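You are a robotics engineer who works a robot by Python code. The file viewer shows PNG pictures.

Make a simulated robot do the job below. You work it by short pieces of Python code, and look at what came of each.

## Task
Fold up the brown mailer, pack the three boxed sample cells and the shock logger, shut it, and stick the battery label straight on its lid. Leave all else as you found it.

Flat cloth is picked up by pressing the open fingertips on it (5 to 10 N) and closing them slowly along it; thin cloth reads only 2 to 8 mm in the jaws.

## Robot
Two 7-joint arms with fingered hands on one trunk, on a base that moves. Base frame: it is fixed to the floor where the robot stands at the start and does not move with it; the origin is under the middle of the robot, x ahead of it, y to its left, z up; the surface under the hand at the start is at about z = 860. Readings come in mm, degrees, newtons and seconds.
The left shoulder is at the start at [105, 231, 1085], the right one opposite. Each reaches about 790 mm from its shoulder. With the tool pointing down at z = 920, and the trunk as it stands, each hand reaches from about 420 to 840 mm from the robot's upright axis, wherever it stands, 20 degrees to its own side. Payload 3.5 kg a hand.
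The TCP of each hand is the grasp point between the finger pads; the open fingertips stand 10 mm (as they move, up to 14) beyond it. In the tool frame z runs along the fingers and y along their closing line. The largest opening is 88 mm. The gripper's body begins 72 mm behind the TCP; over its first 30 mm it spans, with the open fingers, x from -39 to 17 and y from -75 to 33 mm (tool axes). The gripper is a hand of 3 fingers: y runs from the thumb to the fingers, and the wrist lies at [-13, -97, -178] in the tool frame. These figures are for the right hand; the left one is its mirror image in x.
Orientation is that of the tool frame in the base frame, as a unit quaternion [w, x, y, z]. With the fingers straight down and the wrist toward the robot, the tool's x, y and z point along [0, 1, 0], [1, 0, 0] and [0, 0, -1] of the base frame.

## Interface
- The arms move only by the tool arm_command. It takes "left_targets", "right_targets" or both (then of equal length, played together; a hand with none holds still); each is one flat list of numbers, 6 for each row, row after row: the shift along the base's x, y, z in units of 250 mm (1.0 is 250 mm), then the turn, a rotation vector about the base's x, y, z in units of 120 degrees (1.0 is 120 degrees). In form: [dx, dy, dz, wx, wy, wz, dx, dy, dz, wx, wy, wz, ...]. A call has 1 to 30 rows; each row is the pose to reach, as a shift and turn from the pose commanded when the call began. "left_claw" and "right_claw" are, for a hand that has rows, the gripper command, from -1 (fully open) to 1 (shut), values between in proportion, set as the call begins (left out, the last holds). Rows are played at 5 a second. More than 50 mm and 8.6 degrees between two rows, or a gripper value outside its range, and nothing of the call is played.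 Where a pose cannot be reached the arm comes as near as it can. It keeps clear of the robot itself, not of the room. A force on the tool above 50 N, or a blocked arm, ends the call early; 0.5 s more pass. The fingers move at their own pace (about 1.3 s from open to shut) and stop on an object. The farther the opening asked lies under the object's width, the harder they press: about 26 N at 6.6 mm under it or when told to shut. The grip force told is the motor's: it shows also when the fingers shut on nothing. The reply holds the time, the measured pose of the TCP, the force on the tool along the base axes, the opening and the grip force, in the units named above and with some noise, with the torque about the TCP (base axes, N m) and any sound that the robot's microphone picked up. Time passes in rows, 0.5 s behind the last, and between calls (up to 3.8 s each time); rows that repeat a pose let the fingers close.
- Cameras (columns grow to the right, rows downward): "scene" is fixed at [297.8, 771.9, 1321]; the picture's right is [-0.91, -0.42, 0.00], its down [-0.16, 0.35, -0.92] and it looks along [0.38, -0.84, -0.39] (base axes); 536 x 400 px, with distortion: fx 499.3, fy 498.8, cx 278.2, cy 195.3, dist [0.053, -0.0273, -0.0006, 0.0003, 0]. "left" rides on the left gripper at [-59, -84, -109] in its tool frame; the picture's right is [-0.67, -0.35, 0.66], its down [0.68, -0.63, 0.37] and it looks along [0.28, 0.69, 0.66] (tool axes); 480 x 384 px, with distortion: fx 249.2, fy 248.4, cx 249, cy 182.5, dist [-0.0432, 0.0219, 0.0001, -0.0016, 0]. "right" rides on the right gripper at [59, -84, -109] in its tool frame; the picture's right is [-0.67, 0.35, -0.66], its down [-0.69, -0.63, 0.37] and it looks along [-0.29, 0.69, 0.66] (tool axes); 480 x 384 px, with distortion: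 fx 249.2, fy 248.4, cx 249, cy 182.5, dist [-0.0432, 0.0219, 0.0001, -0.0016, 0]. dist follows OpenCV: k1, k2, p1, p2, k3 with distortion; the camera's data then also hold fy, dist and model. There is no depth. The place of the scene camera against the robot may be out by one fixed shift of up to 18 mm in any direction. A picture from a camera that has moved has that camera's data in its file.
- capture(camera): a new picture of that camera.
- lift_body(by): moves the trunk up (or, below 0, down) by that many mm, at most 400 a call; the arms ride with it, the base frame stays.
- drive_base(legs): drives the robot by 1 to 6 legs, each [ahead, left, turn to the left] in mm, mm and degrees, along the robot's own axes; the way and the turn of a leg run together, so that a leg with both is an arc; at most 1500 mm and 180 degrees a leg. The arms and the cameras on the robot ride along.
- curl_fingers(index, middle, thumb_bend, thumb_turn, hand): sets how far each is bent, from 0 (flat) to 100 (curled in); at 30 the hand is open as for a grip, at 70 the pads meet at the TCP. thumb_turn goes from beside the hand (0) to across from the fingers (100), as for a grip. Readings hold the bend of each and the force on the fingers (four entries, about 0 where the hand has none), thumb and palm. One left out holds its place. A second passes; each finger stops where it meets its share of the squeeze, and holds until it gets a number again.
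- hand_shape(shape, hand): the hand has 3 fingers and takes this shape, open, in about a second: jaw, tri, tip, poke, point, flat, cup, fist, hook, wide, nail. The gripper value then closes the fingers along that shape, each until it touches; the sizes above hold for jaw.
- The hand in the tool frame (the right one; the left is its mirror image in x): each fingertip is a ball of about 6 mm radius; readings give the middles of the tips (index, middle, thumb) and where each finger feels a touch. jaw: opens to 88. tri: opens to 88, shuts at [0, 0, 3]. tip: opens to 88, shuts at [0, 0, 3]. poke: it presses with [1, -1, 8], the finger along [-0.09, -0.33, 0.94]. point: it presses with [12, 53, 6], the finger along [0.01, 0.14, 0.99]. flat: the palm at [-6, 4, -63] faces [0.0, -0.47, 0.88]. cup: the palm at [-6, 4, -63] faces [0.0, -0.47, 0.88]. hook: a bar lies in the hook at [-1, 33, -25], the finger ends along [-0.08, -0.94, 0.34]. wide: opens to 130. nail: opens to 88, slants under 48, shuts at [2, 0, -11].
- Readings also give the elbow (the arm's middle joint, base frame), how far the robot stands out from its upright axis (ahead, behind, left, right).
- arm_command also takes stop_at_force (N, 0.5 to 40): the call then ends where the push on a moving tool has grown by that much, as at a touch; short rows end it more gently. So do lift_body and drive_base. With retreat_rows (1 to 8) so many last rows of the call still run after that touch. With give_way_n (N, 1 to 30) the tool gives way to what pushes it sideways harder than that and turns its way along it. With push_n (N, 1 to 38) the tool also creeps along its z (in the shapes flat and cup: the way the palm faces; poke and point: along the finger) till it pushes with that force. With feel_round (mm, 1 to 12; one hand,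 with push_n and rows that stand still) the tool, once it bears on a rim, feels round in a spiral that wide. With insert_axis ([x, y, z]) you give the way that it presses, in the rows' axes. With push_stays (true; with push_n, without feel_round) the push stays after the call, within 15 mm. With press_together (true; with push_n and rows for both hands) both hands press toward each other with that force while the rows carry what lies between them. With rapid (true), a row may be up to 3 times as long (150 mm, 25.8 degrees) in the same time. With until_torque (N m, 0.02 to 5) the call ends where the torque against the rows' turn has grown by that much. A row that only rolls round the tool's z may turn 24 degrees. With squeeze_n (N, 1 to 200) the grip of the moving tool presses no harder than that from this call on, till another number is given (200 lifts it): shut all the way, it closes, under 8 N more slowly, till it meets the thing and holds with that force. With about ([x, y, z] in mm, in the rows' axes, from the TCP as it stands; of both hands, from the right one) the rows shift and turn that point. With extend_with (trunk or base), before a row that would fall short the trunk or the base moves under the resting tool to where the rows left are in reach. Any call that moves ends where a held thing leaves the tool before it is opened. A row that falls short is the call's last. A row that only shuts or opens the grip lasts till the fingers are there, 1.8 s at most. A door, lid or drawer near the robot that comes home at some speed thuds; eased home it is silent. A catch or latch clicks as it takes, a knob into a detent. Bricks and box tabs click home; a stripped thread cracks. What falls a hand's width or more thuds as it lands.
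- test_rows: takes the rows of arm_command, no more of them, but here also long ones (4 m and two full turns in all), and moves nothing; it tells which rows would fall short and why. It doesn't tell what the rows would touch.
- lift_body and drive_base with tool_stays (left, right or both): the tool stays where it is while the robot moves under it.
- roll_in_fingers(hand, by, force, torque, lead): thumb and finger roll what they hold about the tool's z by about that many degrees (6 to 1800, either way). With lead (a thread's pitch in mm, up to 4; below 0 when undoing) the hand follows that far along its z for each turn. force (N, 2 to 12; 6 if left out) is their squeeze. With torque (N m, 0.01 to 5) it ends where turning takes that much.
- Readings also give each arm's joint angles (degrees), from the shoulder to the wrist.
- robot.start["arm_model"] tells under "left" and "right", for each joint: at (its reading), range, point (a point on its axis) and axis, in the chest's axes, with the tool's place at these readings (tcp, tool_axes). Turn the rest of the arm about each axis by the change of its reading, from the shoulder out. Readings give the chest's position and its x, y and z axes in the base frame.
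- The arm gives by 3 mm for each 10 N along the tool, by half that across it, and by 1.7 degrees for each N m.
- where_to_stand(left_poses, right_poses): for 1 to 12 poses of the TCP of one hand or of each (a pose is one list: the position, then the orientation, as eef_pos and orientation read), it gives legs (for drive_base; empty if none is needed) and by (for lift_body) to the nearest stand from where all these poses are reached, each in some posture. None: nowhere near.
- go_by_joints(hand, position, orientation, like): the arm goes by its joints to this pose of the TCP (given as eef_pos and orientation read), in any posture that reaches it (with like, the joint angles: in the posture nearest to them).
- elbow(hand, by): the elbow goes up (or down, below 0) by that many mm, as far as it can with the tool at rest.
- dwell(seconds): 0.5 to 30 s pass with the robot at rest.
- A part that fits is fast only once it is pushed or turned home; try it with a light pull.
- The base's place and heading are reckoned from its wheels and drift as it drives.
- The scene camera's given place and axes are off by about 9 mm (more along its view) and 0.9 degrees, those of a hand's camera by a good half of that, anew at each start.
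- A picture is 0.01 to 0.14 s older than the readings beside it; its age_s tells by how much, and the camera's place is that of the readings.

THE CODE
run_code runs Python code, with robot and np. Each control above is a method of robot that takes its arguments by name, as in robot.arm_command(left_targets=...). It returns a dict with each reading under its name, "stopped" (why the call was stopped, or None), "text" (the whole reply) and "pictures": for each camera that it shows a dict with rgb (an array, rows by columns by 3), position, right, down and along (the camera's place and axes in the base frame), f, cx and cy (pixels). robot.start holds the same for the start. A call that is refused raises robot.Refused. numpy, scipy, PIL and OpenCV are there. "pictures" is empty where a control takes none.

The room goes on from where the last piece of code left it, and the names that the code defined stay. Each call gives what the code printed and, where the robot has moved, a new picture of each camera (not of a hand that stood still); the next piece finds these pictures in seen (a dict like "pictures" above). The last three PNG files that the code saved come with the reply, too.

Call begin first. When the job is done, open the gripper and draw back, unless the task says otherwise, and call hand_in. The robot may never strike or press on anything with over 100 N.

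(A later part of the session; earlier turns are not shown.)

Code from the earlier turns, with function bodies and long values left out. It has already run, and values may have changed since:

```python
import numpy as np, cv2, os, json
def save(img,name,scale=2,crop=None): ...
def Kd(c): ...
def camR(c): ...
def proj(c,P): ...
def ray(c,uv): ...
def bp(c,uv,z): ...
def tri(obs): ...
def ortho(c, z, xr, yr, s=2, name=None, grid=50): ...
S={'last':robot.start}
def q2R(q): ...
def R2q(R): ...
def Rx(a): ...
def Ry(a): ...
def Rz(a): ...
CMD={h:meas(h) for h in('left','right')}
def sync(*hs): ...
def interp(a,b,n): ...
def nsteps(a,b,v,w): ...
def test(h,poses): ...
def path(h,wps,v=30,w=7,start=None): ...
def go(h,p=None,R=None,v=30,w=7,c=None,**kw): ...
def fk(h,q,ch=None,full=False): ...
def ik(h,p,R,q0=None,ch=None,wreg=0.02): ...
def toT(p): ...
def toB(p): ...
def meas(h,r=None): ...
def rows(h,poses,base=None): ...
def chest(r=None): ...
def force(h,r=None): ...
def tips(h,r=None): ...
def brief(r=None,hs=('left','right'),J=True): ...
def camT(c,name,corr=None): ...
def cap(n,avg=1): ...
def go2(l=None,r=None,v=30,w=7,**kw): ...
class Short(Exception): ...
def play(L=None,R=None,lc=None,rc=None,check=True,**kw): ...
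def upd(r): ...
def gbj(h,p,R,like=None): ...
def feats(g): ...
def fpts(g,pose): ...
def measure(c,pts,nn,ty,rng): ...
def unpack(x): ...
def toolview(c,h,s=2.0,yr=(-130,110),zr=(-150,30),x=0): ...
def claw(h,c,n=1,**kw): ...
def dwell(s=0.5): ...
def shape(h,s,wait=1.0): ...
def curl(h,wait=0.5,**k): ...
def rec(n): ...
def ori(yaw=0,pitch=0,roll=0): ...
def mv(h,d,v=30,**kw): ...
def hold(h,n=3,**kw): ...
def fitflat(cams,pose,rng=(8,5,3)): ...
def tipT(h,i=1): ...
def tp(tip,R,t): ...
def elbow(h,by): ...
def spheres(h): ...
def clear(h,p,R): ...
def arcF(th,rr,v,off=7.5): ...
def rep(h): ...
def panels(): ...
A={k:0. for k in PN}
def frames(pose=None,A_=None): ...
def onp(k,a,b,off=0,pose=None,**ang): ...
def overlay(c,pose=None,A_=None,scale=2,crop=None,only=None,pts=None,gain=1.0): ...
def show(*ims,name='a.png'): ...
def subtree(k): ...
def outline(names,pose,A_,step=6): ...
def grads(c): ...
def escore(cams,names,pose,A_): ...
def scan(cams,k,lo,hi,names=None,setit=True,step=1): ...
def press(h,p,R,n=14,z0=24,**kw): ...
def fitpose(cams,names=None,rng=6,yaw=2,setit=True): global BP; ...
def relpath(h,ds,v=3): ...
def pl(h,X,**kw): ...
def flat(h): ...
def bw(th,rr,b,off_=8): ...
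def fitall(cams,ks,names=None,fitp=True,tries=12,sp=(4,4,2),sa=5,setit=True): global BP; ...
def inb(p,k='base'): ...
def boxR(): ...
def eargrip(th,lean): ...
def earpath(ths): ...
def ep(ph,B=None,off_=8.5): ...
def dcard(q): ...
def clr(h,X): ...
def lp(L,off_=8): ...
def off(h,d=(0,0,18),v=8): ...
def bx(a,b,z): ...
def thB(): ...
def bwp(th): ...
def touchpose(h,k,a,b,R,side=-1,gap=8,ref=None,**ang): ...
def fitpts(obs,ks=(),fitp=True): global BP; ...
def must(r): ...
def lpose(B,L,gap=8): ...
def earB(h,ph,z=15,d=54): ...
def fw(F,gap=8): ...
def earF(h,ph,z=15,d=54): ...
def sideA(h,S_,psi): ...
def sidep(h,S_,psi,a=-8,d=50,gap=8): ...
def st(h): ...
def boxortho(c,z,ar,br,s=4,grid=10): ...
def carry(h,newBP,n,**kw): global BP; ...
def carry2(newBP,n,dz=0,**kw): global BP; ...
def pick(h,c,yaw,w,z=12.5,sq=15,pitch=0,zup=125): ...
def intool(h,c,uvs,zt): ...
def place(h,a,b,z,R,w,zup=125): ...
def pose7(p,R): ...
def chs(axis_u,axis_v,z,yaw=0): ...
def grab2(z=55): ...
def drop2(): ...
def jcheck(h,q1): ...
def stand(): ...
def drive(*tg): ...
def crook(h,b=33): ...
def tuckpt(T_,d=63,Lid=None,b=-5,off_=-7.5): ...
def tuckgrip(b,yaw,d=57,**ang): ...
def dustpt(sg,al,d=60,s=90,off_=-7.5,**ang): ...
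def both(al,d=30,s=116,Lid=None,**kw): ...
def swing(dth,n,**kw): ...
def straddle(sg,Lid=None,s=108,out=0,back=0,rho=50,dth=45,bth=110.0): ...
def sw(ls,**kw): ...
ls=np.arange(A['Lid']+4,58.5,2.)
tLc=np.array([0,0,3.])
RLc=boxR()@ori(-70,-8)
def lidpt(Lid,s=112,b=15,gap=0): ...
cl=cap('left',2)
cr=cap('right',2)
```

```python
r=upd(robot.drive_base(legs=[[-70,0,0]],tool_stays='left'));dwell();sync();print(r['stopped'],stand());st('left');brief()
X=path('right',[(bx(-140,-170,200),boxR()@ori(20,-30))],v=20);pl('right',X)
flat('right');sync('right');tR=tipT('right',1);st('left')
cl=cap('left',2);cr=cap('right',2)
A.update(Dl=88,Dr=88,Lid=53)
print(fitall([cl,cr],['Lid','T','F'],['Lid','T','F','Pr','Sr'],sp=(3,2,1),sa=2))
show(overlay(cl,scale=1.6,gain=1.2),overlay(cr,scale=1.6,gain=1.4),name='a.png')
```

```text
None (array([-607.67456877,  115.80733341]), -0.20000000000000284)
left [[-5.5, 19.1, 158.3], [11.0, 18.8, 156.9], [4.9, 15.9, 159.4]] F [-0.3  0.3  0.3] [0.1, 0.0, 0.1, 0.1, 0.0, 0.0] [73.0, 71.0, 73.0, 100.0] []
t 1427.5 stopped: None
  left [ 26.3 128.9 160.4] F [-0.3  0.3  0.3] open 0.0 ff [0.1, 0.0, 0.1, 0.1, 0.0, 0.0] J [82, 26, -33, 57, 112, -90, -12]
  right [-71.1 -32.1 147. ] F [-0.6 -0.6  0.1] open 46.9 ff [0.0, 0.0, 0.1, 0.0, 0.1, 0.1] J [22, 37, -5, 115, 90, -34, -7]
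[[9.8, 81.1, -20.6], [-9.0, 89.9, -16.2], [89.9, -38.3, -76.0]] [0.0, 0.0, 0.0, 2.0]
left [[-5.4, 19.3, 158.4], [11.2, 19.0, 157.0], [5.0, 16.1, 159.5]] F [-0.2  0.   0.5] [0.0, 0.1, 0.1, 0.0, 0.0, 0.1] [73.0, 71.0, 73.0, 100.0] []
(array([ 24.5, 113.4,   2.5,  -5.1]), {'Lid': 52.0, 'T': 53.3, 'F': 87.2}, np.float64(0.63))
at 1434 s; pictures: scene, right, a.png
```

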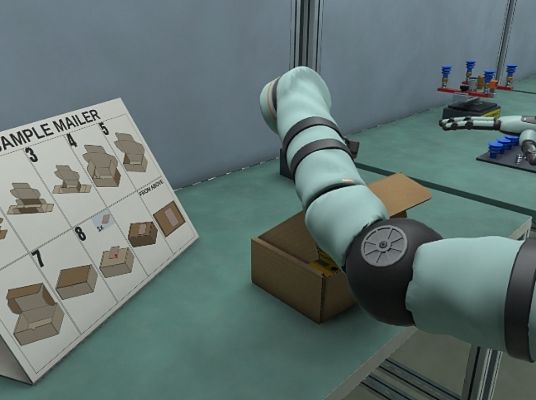

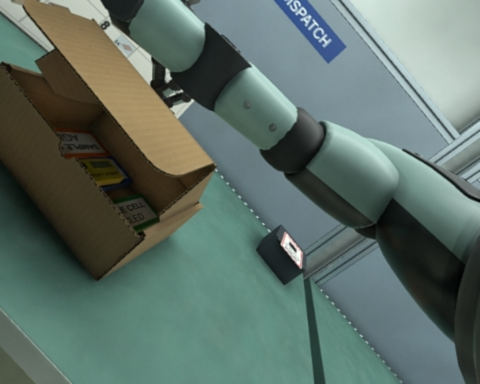

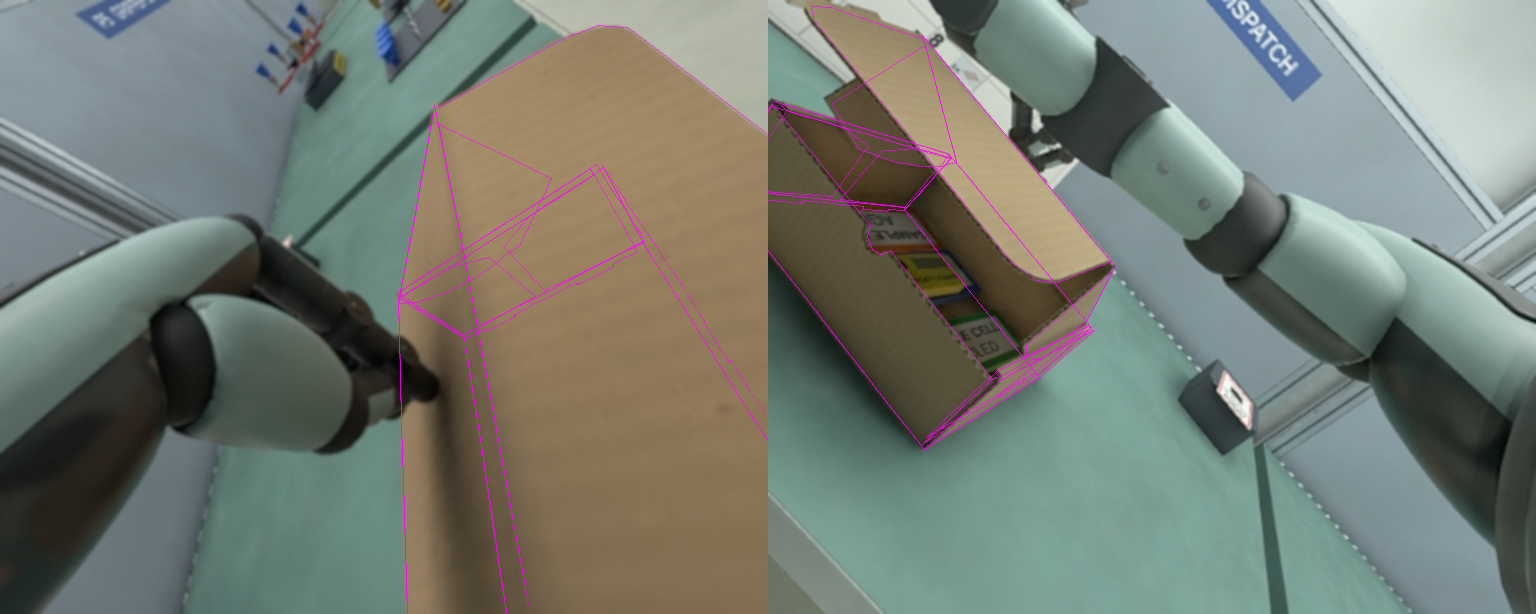

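```python
RR=boxR()@ori(8,-12)
def tk(T_,Lid=None,d=56,gap=0): return tp(onp('T',305.8+d,0,-7.5-gap,Lid=A['Lid'] if Lid is None else Lid,T=T_),RR,tR)
X=path('right',[(tk(53,gap=40)[0]+[-20,-60,0],RR),tk(53,gap=15)],v=20);print(clr('right',X+[tk(104,70)]))
print(robot.test_rows(right_targets=rows('right',X+[tk(70),tk(90),tk(104),tk(104,70)]))['text'])
pl('right',X);dwell()
for seg in([53,62,71,80],[88,96,104]):
    r=pl('right',path('right',[tk(t) for t in seg],v=6),stop_at_force=8);st('left');st('right')
    if r['stopped']:break
cl=cap('left',2);cr=cap('right',2)
A['T']=100
print(fitall([cl,cr],['Lid','T'],['Lid','T','F'],sp=(3,2,1),sa=3));print(inb(onp('T',381.7,0)),inb(onp('F',-157.4,0)))
show(overlay(cl,scale=1.6,gain=1.2),overlay(cr,scale=1.6,gain=1.2),name='a.png')
```

```text
('table', [152, 163, 125, 158, 184, 112, 103, 106, 107], 'card', 412)
every row is in reach
right fingertips at the last pose, as now bent (base frame): [[433.0, 106.0, 943.0], [436.0, 86.0, 940.0], [330.0, 218.0, 973.0]]
left [[-5.4, 18.3, 158.3], [11.2, 17.8, 156.9], [5.0, 15.0, 159.4]] F [-0.2  0.   0.1] [0.0, 0.1, 0.0, 0.0, 0.0, 0.0] [73.0, 71.0, 73.0, 100.0] []
right [[-96.9, 18.4, 147.9], [-83.8, 0.7, 147.5], [-235.3, 79.6, 176.7]] F [-1.4 -0.6 -0.1] [0.0, 1.8, 0.1, 0.0, 0.0, 0.1] [0.0, 0.0, 0.0, 2.0] []
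left [[-5.5, 18.5, 158.4], [11.0, 18.0, 157.0], [4.8, 15.2, 159.5]] F [-1.3 -0.3  0.3] [0.0, 0.1, 0.0, 0.0, 0.1, 0.1] [73.0, 71.0, 73.0, 100.0] []
right [[-80.2, 17.3, 131.5], [-66.3, -6.7, 133.0], [-218.8, 78.3, 160.3]] F [-0.4 -0.5  1.2] [0.0, 1.4, 0.1, 0.0, 0.0, 0.0] [0.0, 0.0, 0.0, 2.0] []
(array([ 31.3, 111.1,   2.5,  -3.2]), {'Lid': 58.4, 'T': 90.8}, np.float64(0.29))
[-8.68323132e+01 -2.29252644e-16  9.74002741e+01] [-8.04013808e+01 -3.90110314e-15  8.09011060e+01]
at 1442 s; pictures: scene, right, a.png
```

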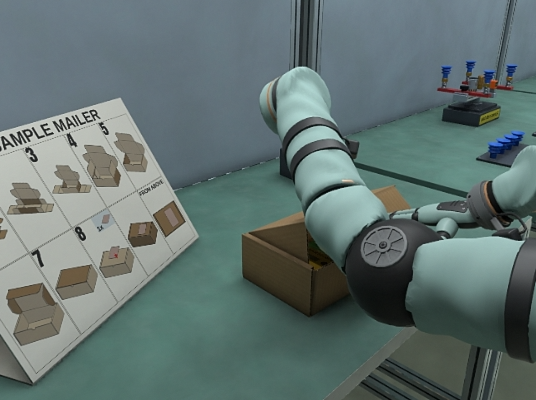

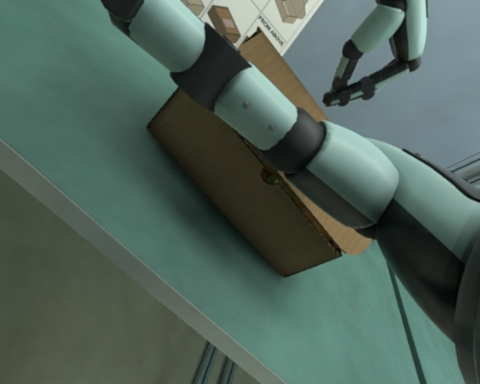

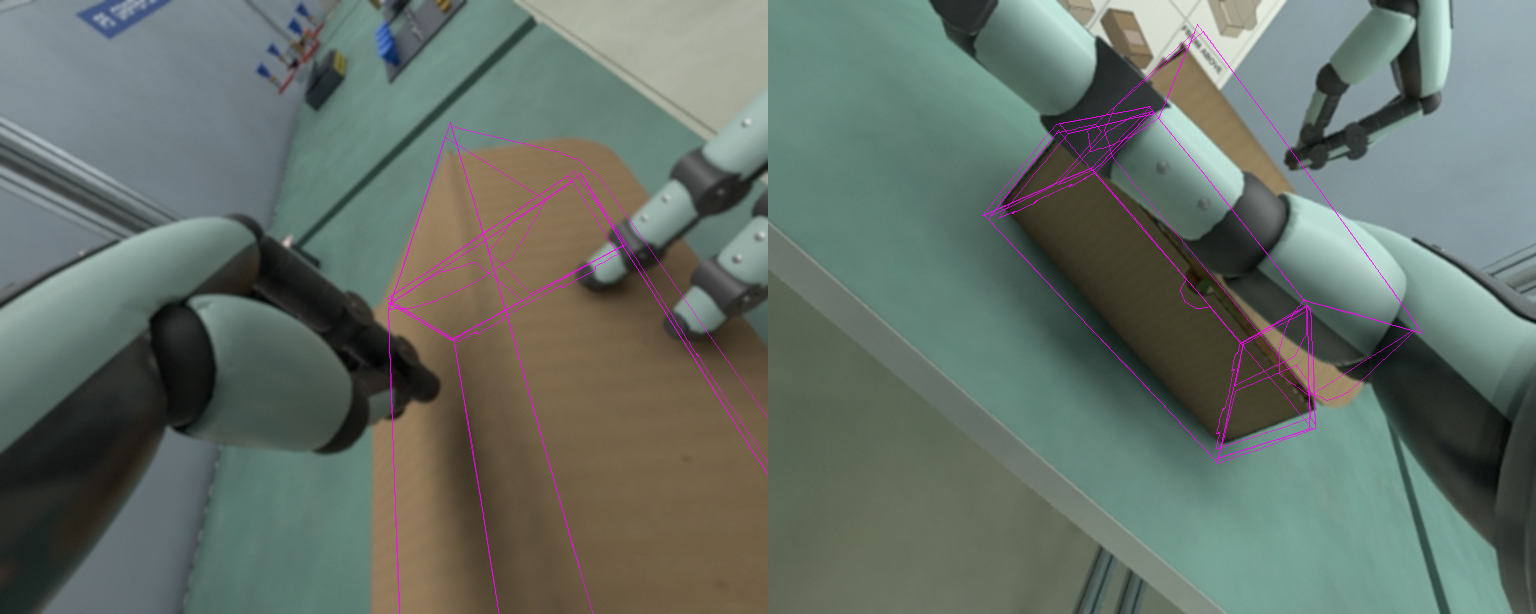

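```python
BP=np.array([46,112,2.5,-4.]);A.update(Lid=63,T=70)
print(fitall([cl,cr],['Lid','T'],['Lid','T','F'],sp=(5,2,1.5),sa=3,tries=24));print(inb(onp('T',381.7,0)),inb(onp('F',-157.4,0)))
cs=cap('scene',3)
show(overlay(cl,scale=1.6,gain=1.2),overlay(cr,scale=1.6,gain=1.2),name='a.png')
show(overlay(cs,scale=4,crop=(220,130,460,330),gain=1.2),name='b.png');st('left');st('right')
```

```text
(array([ 50.4, 114.5,   2.5,  -2.7]), {'Lid': 63.9, 'T': 66.9}, np.float64(0.49))
[-1.12222722e+02 -1.46786099e-15  1.01208244e+02] [-8.04013808e+01 -1.00903683e-15  8.09011060e+01]
left [[-30.6, 16.4, 158.4], [-14.1, 15.2, 157.0], [-20.4, 12.6, 159.5]] F [-1.3 -0.3  0.3] [0.0, 0.1, 0.0, 0.0, 0.1, 0.1] [73.0, 71.0, 73.0, 100.0] []
right [[-105.3, 18.2, 131.5], [-92.3, -6.3, 133.0], [-241.3, 84.8, 160.3]] F [-0.4 -0.5  1.2] [0.0, 1.4, 0.1, 0.0, 0.0, 0.0] [0.0, 0.0, 0.0, 2.0] []
at 1442 s; pictures: a.png, b.png
```

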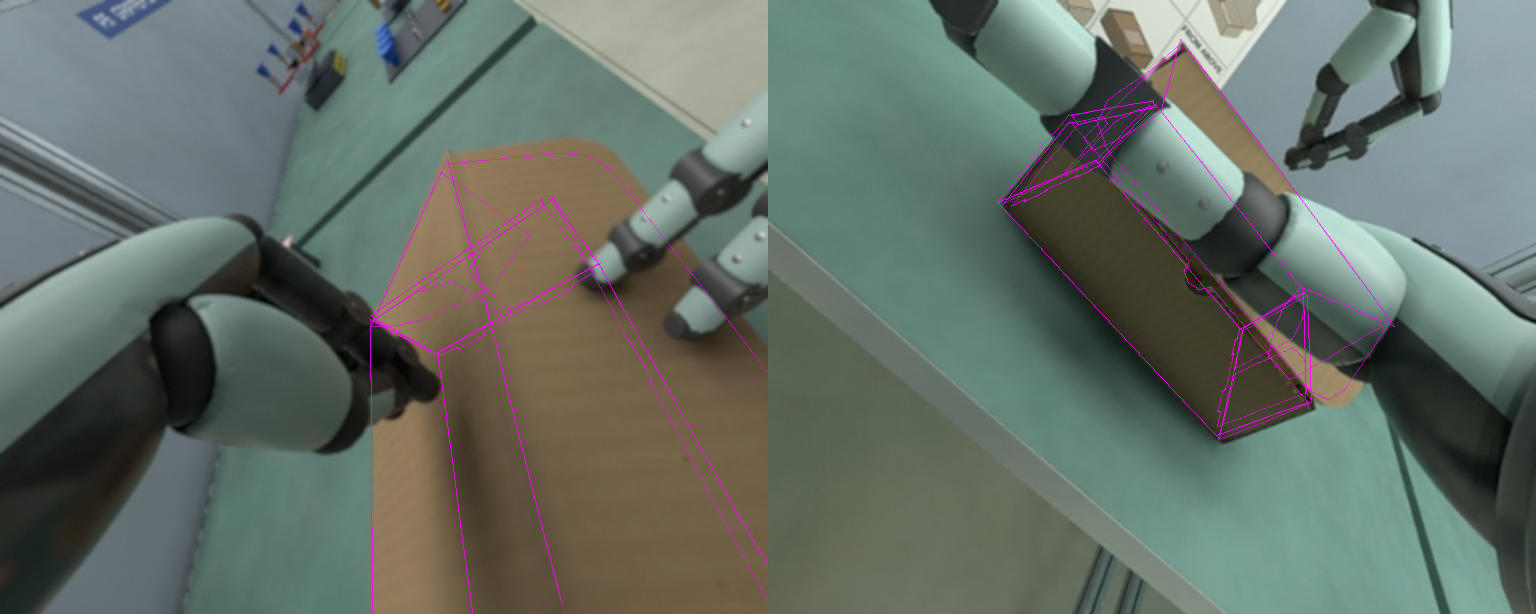

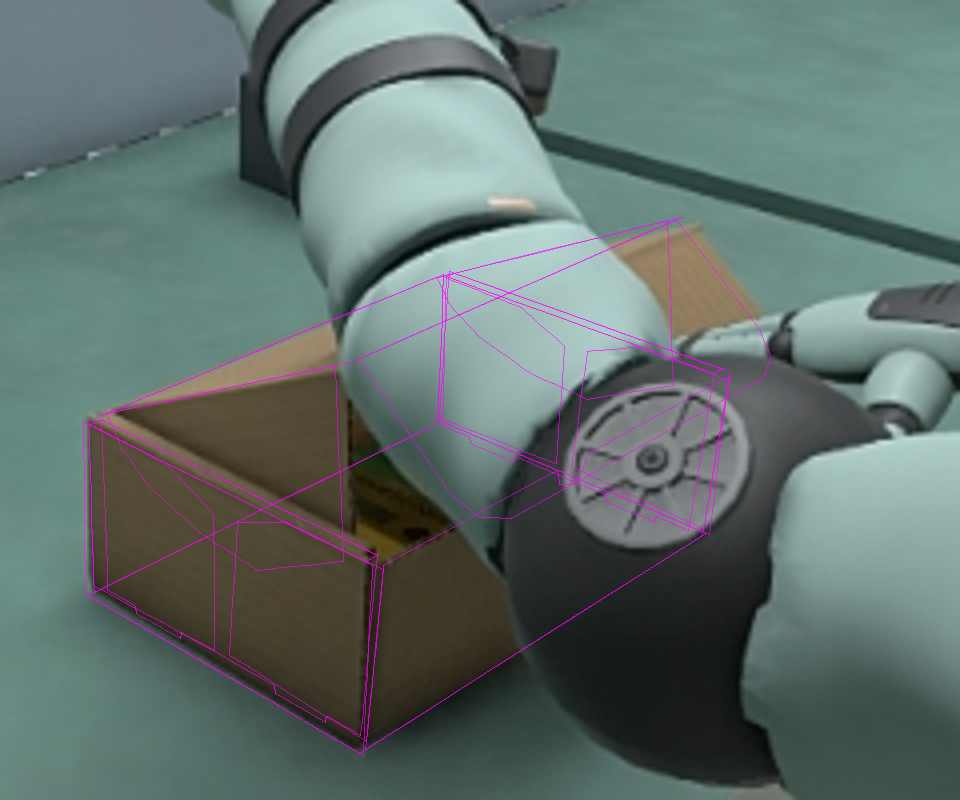

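```python
off('right',(-18,0,22),6);off('right',(-25,0,10),12)
off('left',(0,0,35),12)
go('left',bx(-10,200,190),boxR()@Rx(-55)@ori(0,-20),v=20)
crook('left',50)
for i in range(2):curl('left',index=50,middle=51,wait=0.5)
sync();tL=(tipT('left',0)+tipT('left',1))/2;print(S['last']['left_fingertips'])
RL=boxR()@Rx(-58)@ori(0,-17)
X=path('left',[tp(bx(60,190,120),RL,tL),tp(bx(102,150,85),RL,tL)],v=18);print(clr('left',X+[tp(bx(88,88,56),RL,tL)]))
print(robot.test_rows(left_targets=rows('left',X+[tp(bx(100,88,56),RL,tL)]))['text'])
pl('left',X);dwell()
cl=cap('left',2);cr=cap('right',2);A.update(Lid=58,T=53)
print(fitall([cl,cr],['Lid','T'],['Lid','T','F','Sl','Pl'],sp=(3,2,1.5),sa=4,tries=24));print(inb(onp('T',381.7,0)),inb(onp('F',-157.4,0)))
show(overlay(cl,scale=1.6,gain=1.2),overlay(cr,scale=1.6,gain=1.2),name='a.png')
```

```text
[[-9.7, 80.8, -21.8], [8.3, 88.9, -17.4], [-90.0, -36.5, -73.6]] [0.0, 1.0, 8.0, 0.0]
[[-4.6, 29.6, 3.7], [10.2, 28.5, 3.1], [-90.0, -36.5, -73.6]] [49.0, 49.0, 6.0, 0.0]
[[-5.0, 28.3, 3.1], [9.8, 26.8, 2.3], [-90.0, -36.5, -73.6]]
('table', [127, 118, 55, 62, 64, 72, 74, 90, 75], 'card', 124)
every row is in reach
left fingertips at the last pose, as now bent (base frame): [[655.0, 88.0, 922.0], [657.0, 96.0, 909.0], [577.0, 120.0, 1023.0]]
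(array([ 47.7, 113.8,   2.5,  -2.6]), {'Lid': 49.6, 'T': 57.1}, np.float64(0.44))
[-1.05661446e+02  6.36507355e-15  1.59826000e+02] [-8.04013808e+01 -9.05962669e-16  8.09011060e+01]
at 1462 s; pictures: scene, right, left, a.png
```

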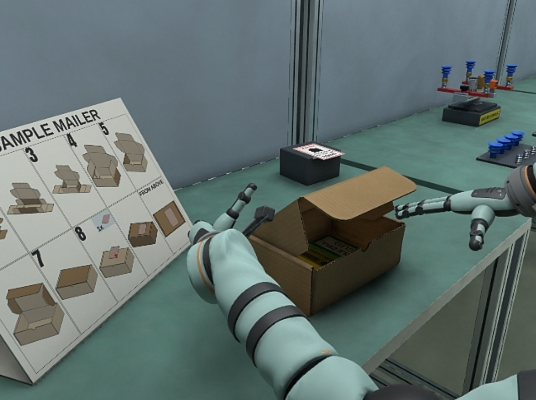

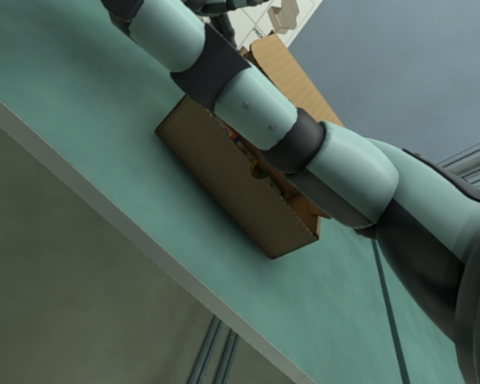

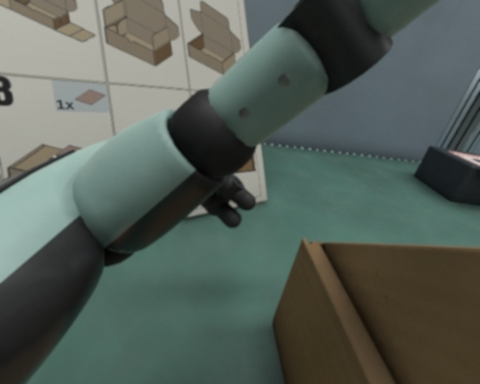

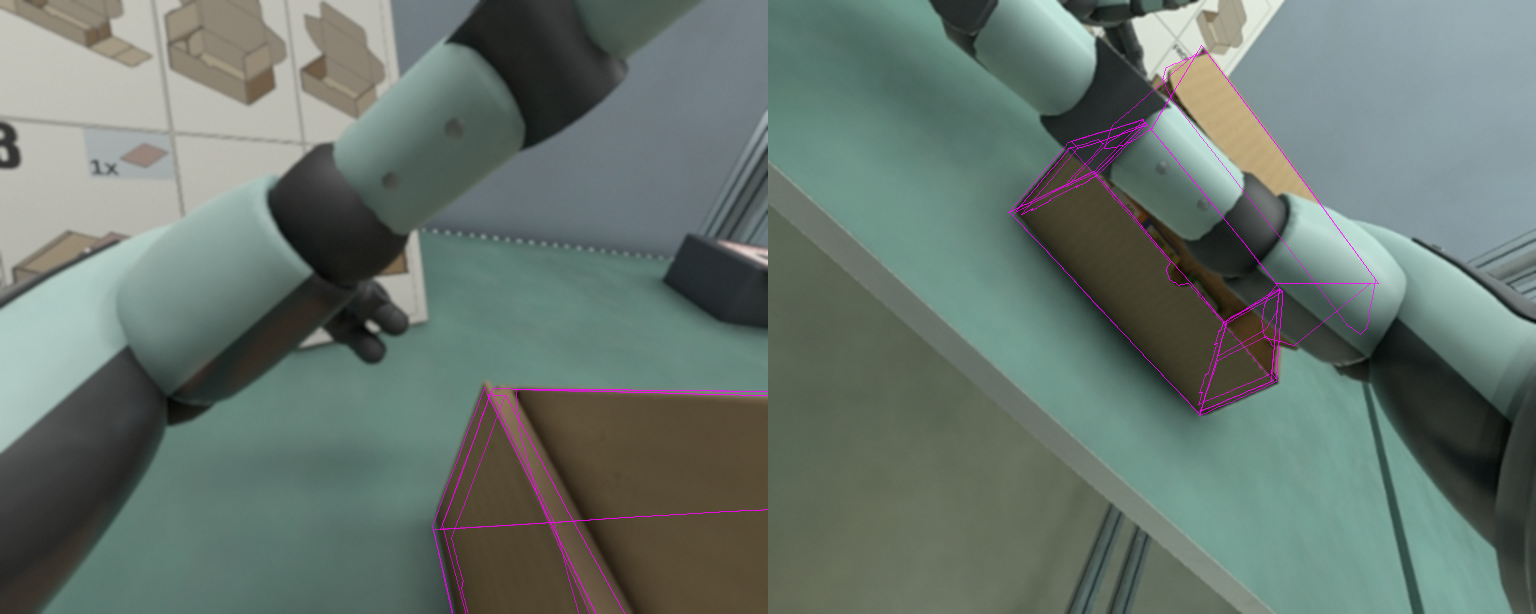

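```python
RL=boxR()@Rx(-68)@ori(0,-17)
go('left',*tp(bx(102,140,68),RL,tL),v=12)
must(go('left',*tp(bx(100,90,60),RL,tL),v=8,stop_at_force=3));st('left')
go('left',*tp(bx(88,90,60),RL,tL),v=4,stop_at_force=3);dwell();st('left')
RR=boxR()@ori(15,-10)
def tk(T_,Lid=None,d=58,gap=0,b=74): return tp(onp('T',305.8+d,b,-7.5-gap,Lid=A['Lid'] if Lid is None else Lid,T=T_),RR,tR)
X=path('right',[(CMD['right'][0]+[-10,20,50],RR),tk(55,gap=22)],v=15)
print(robot.test_rows(right_targets=rows('right',X+[tk(70),tk(90),tk(104),tk(104,70)]))['text'])
pl('right',X);dwell();st('right')
cl=cap('left',2);cr=cap('right',2);cs=cap('scene',3)
print(fitall([cl,cr],['Lid','T'],['Lid','T','F','Sl','Pl'],sp=(2,2,1.),sa=3,tries=18));print(inb(onp('T',381.7,0)),inb(onp('F',-157.4,0)))
show(overlay(cl,scale=1.6,gain=1.2),overlay(cr,scale=1.6,gain=1.2),name='a.png')
```

```text
left [[101.4, 88.4, 63.9], [99.7, 94.3, 50.3], [15.7, 107.3, 163.0]] F [-0.5  0.  -0.3] [0.0, 0.0, 0.0, 0.0, 0.0, 0.0] [50.0, 51.0, 3.0, 0.0] []
left [[89.6, 88.3, 64.9], [88.1, 94.5, 52.3], [4.2, 107.4, 165.1]] F [0.8 1.  0.6] [1.6, 0.1, 0.0, 0.1, 0.1, 0.0] [50.0, 51.0, 3.0, 0.0] []
every row is in reach
right fingertips at the last pose, as now bent (base frame): [[478.0, 164.0, 942.0], [486.0, 144.0, 942.0], [360.0, 258.0, 977.0]]
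right [[-108.0, 90.3, 198.1], [-93.0, 74.3, 197.8], [-251.6, 135.0, 232.0]] F [ 0.2  0.8 -0.6] [0.0, 0.0, 0.0, 0.0, 0.1, 0.0] [0.0, 0.0, 0.0, 2.0] []
(array([ 46.2, 111.8,   2.5,  -3.1]), {'Lid': 50.4, 'T': 52.4}, np.float64(0.52))
[-1.08182398e+02 -1.21226544e-14  1.63411157e+02] [-8.04013808e+01 -4.33879003e-16  8.09011060e+01]
at 1470 s; pictures: scene, right, left, a.png
```

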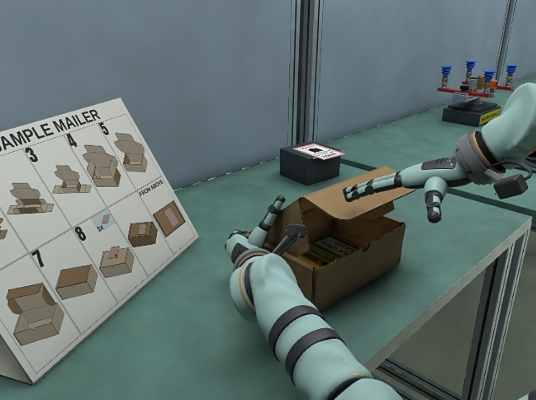

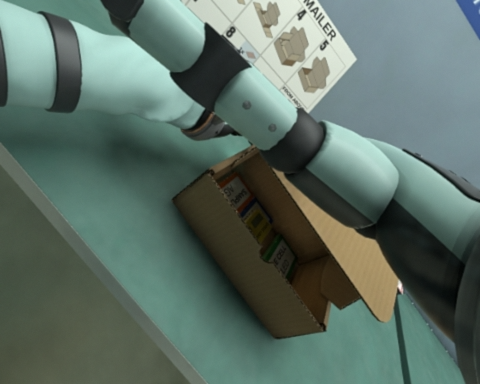

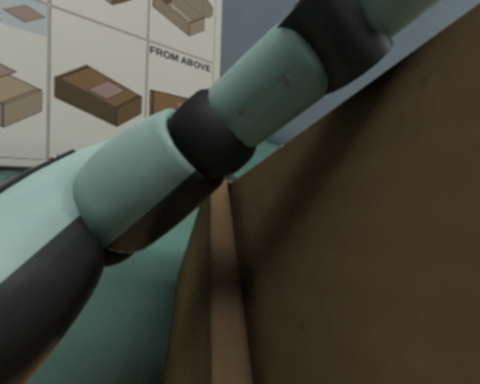

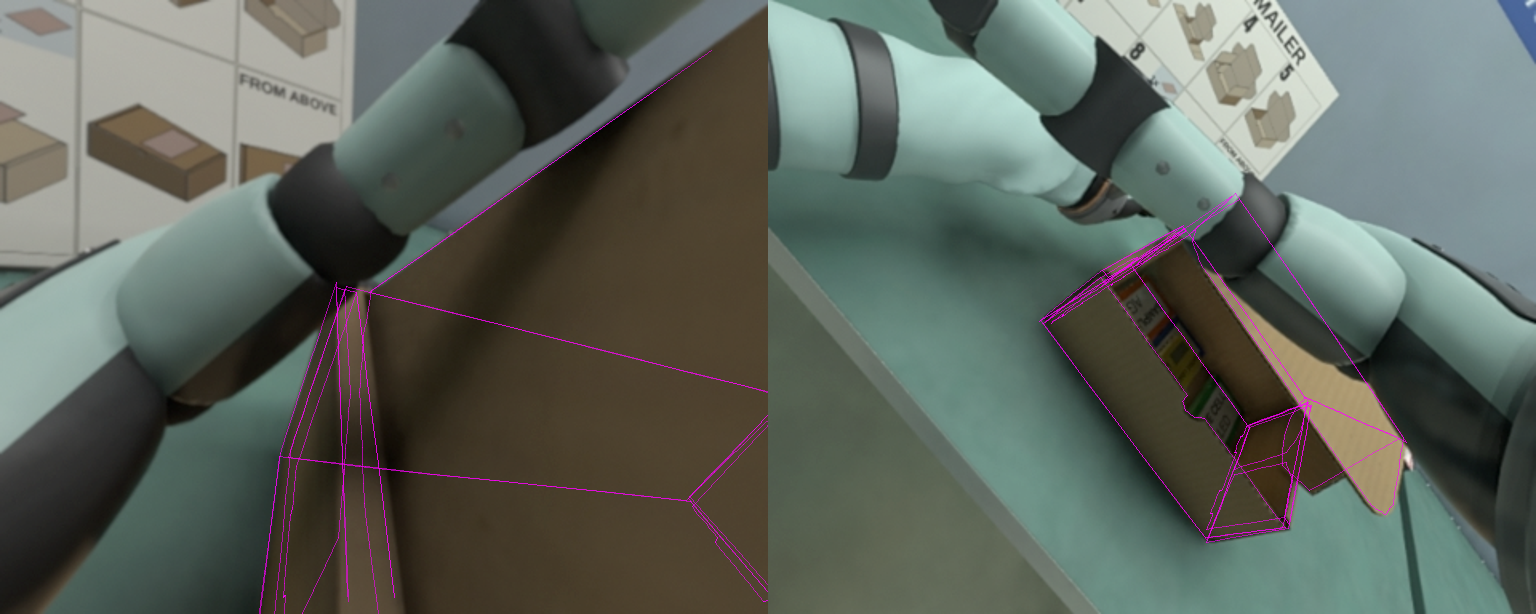

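```python
for seg in([(52,50.4),(60,52),(68,53),(76,54)],[(84,54),(92,54)]):
    r=pl('right',path('right',[tk(t,l) for t,l in seg],v=6),stop_at_force=8);st('left');st('right')
    if r['stopped']:break
cl=cap('left',2);cr=cap('right',2);cs=cap('scene',3)
A.update(T=86,Lid=56)
print(fitall([cl,cr],['Lid','T'],['Lid','T','F','Sl','Pl'],sp=(3,2,1.5),sa=4,tries=18));print(inb(onp('T',381.7,0)),inb(onp('F',-157.4,0)))
show(overlay(cl,scale=1.6,gain=1.2),overlay(cr,scale=1.6,gain=1.2),name='a.png')
show(overlay(cs,scale=4,crop=(220,130,460,330),gain=1.2,only=[]),name='b.png')
```

```text
left [[88.8, 92.1, 64.8], [88.2, 97.1, 52.5], [4.2, 109.3, 165.3]] F [0.4 0.1 1. ] [0.2, 0.1, 0.0, 0.0, 0.0, 0.1] [50.0, 51.0, 2.0, 0.0] []
right [[-104.6, 91.3, 144.4], [-88.2, 77.2, 149.0], [-248.7, 134.6, 177.6]] F [-1.4 -0.1  1. ] [0.1, 1.5, 0.0, 0.1, 0.1, 0.0] [0.0, 0.0, 0.0, 2.0] []
left [[89.1, 90.6, 67.4], [88.1, 97.2, 52.6], [4.9, 109.7, 165.8]] F [ 1.9  0.9 -1. ] [1.9, 0.0, 0.0, 0.0, 0.1, 0.1] [50.0, 51.0, 7.0, 0.0] []
right [[-94.2, 91.4, 132.5], [-76.8, 77.6, 138.5], [-238.4, 134.7, 165.1]] F [-3.3 -0.5  2. ] [0.0, 4.2, 0.1, 0.1, 0.0, 0.0] [0.0, 0.0, 0.0, 2.0] []
(array([ 46.6, 110.9,   2.5,  -3.1]), {'Lid': 59.8, 'T': 73.9}, np.float64(0.39))
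[-1.04428210e+02 -1.51974312e-14  1.07544708e+02] [-8.04013808e+01 -4.16474506e-15  8.09011060e+01]
at 1474 s; pictures: scene, right, a.png, b.png
```

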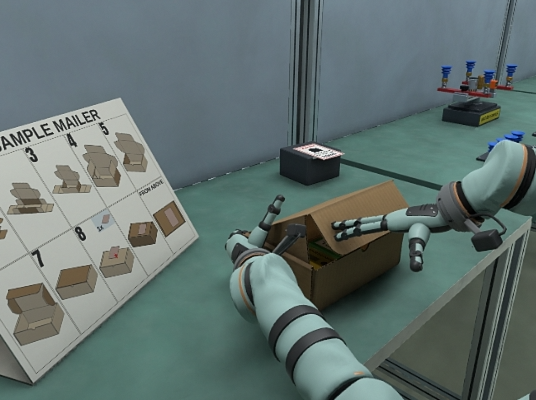

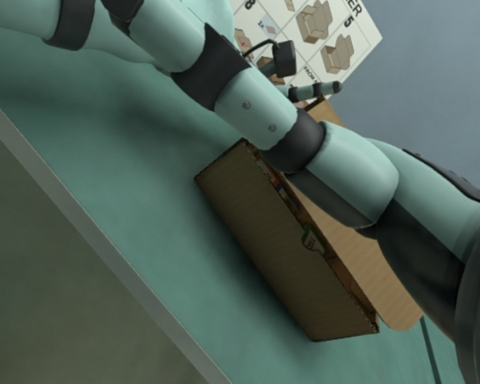

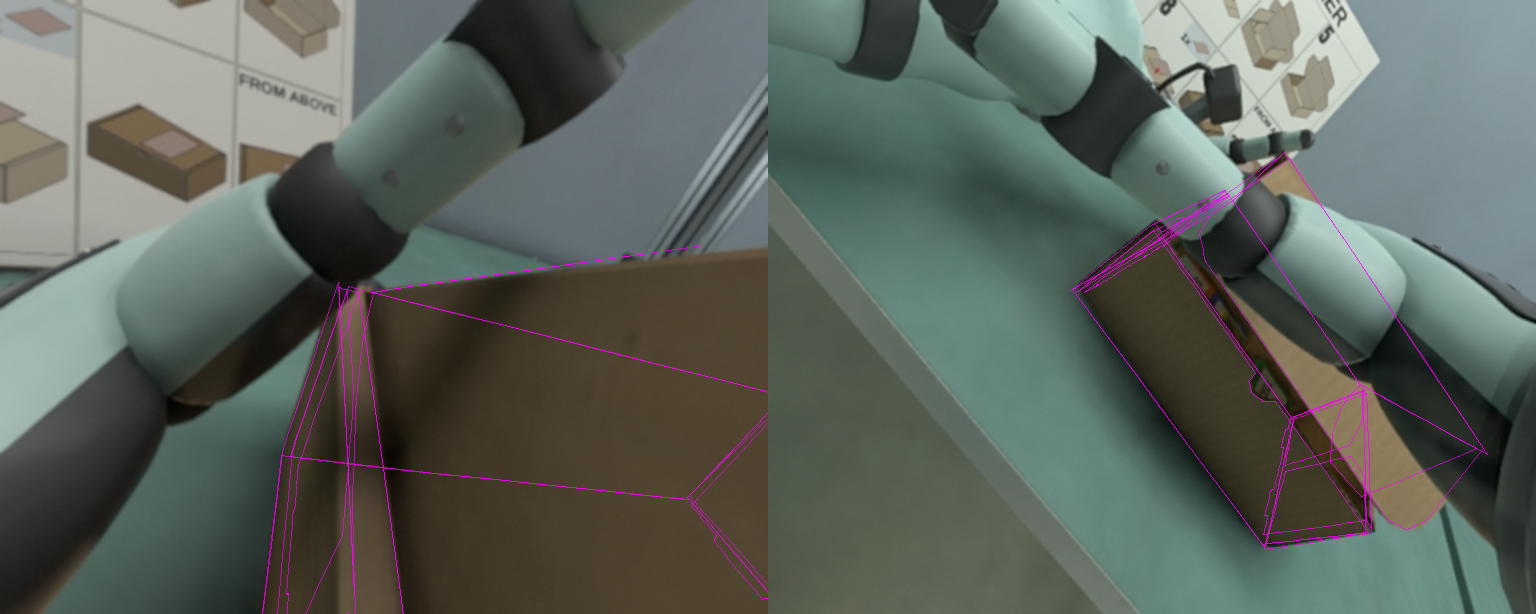

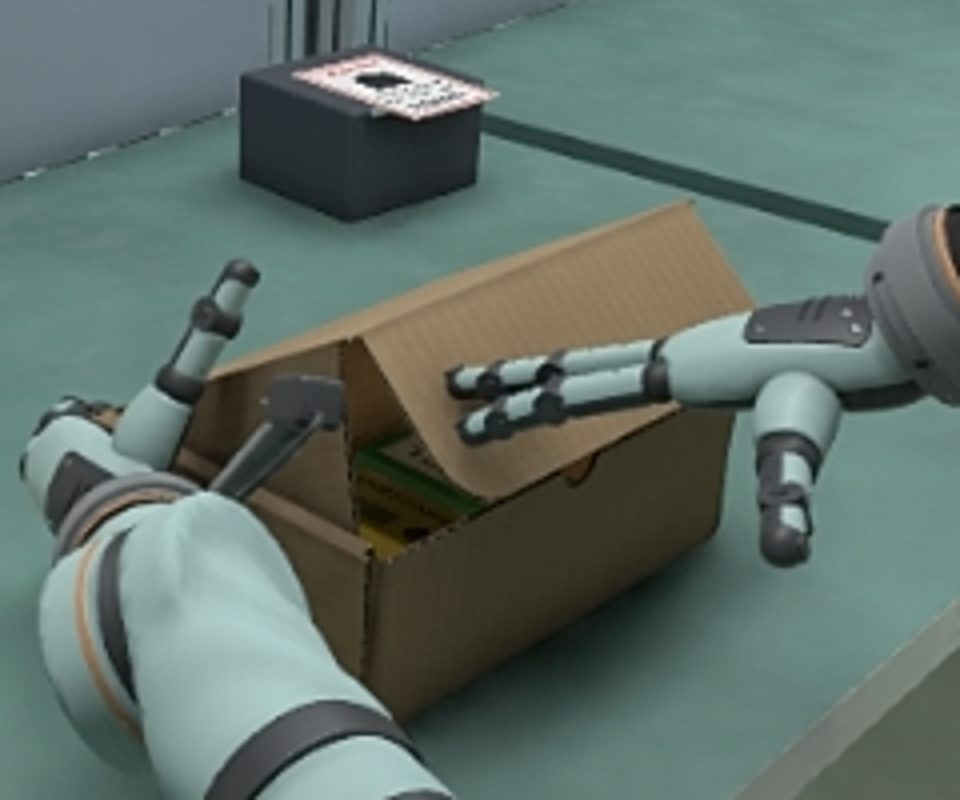

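```python
def look(names=('Lid','T','F'),sp=(2,1.5,1),sa=3,ks=('Lid','T')):
    global cl,cr,cs
    cl=cap('left',2);cr=cap('right',2);cs=cap('scene',3)
    print(fitall([cl,cr],list(ks),list(names),sp=sp,sa=sa,tries=18));print('tuck tip',inb(onp('T',381.7,0)).round(1),'wall',inb(onp('F',-157.4,0)).round(1))
    show(overlay(cl,scale=1.6,gain=1.2),overlay(cr,scale=1.6,gain=1.2),name='a.png')
    show(overlay(cs,scale=4,crop=(220,130,460,330),gain=1.2,only=[]),name='b.png')
for i in range(3):
    r=go('right',CMD['right'][0]+boxR()@[4,0,-1],v=2,stop_at_force=5);dwell();st('left');st('right')
A.update(T=90,Lid=58);look()
```

```text
left [[93.0, 92.2, 63.8], [90.6, 97.1, 53.5], [6.6, 110.2, 165.9]] F [6.3 1.  1.3] [5.8, 0.5, 0.0, 0.0, 0.0, 0.1] [48.0, 51.0, 6.0, 0.0] []
right [[-90.4, 92.3, 131.1], [-74.3, 78.7, 134.2], [-234.4, 136.1, 163.7]] F [-2.5 -2.2  2.7] [0.1, 3.4, 0.0, 0.0, 0.0, 0.0] [0.0, 0.0, 0.0, 2.0] []
left [[88.7, 90.2, 67.6], [88.5, 96.1, 52.2], [6.1, 111.3, 166.1]] F [ 3.9  1.7 -0.1] [2.2, 0.8, 0.1, 0.0, 0.1, 0.0] [52.0, 52.0, 5.0, 0.0] []
right [[-84.9, 92.1, 130.5], [-79.1, 80.0, 117.6], [-229.1, 135.4, 163.0]] F [-2.2 -0.2  1.4] [0.0, 3.2, 0.0, 0.0, 0.0, 0.1] [0.0, 7.0, 0.0, 2.0] []
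left [[92.4, 93.9, 61.7], [90.8, 97.0, 53.3], [4.2, 109.7, 164.7]] F [-0.4  0.6 -0.5] [0.0, 0.0, 0.0, 0.0, 0.0, 0.1] [48.0, 50.0, 4.0, 0.0] []
right [[-82.3, 94.0, 128.5], [-62.2, 73.5, 138.2], [-226.7, 136.0, 161.9]] F [-0.5  0.9  2. ] [0.0, 1.1, 0.0, 0.0, 0.0, 0.0] [0.0, 0.0, 0.0, 2.0] []
(array([ 49.9, 110.2,   2.5,  -3.3]), {'Lid': 72.0, 'T': 100.1}, np.float64(0.49))
tuck tip [-74.3   0.   55.3] wall [-80.4   0.   80.9]
at 1480 s; pictures: scene, right, left, a.png, b.png
```

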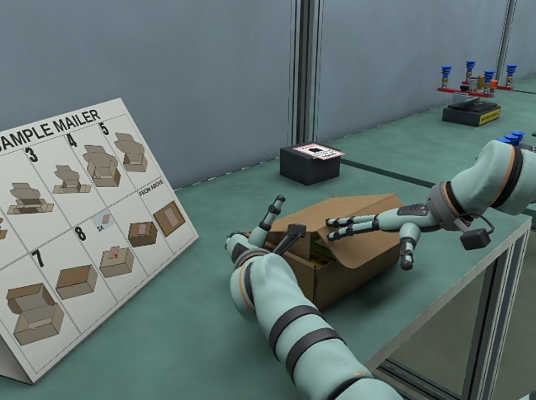

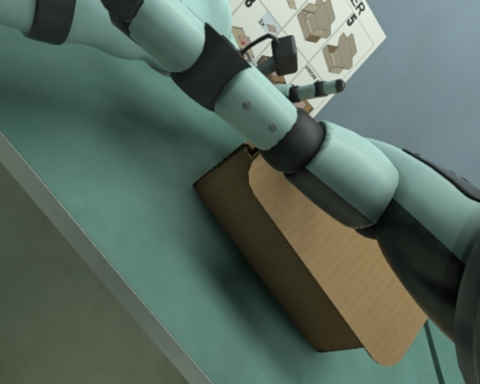

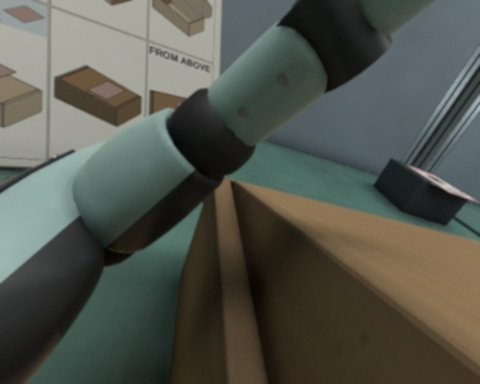

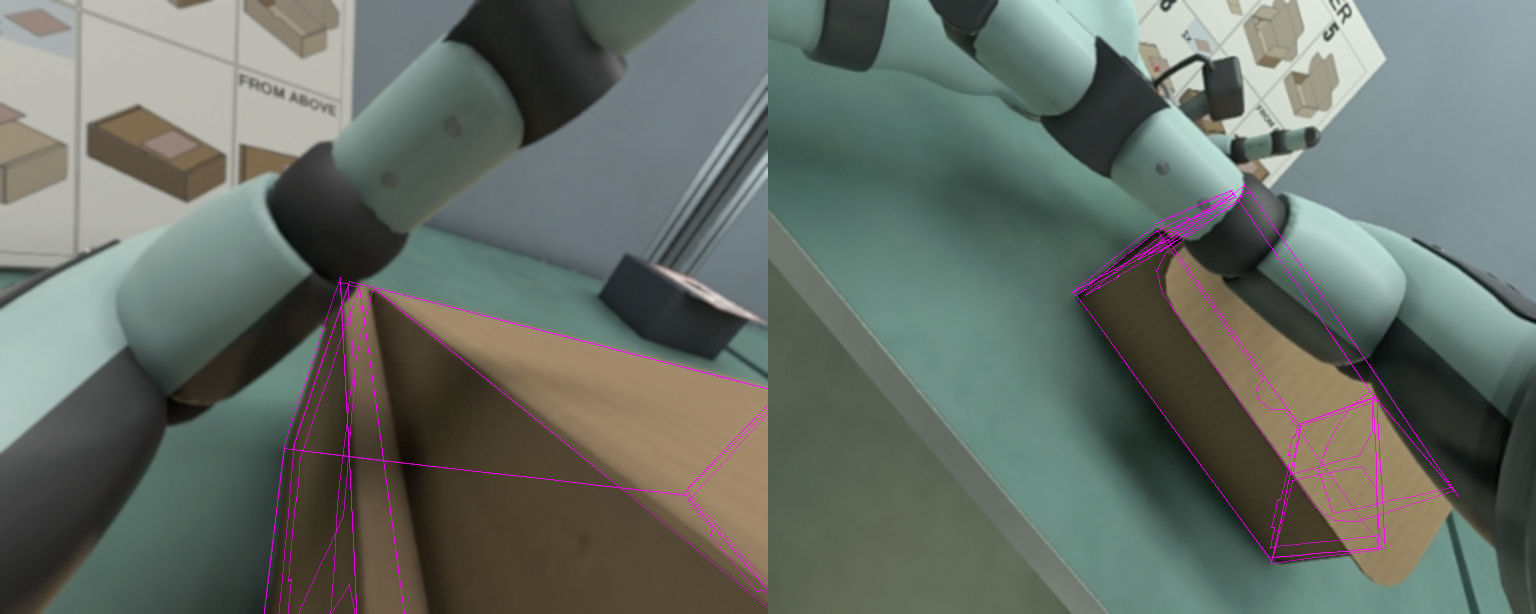

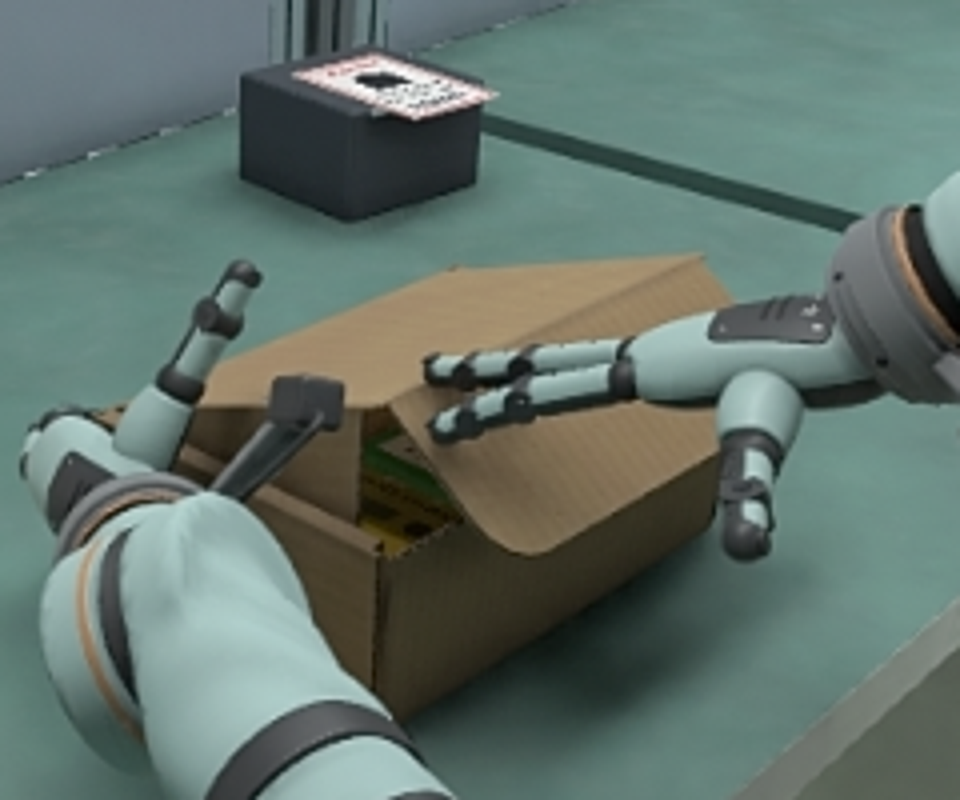

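```python
off('right',(-20,0,30),6);off('right',(-70,0,15),12)
RR=boxR()@ori(10,-30)
go('right',*tp(bx(-150,30,110),RR,tR),v=15);dwell()
A.update(T=52,Lid=57);look(sp=(2,1.5,1),sa=5);st('left');st('right')
```

```text
(array([ 46. , 110.9,   2.5,  -2.8]), {'Lid': 59.1, 'T': 43.2}, np.float64(0.41))
tuck tip [-121.8   -0.   146. ] wall [-80.4   0.   80.9]
left [[91.6, 90.7, 64.5], [90.7, 96.6, 50.7], [5.4, 109.4, 164.3]] F [-0.2  0.8  0.2] [0.1, 0.0, 0.0, 0.2, 0.1, 0.0] [50.0, 51.0, 3.0, 0.0] []
right [[-160.4, 48.1, 109.4], [-149.2, 31.3, 109.9], [-302.7, 106.1, 98.6]] F [-0.6  0.7 -0.5] [0.0, 0.1, 0.0, 0.1, 0.0, 0.0] [0.0, 0.0, 0.0, 2.0] []
at 1485 s; pictures: scene, right, left, a.png, b.png
```

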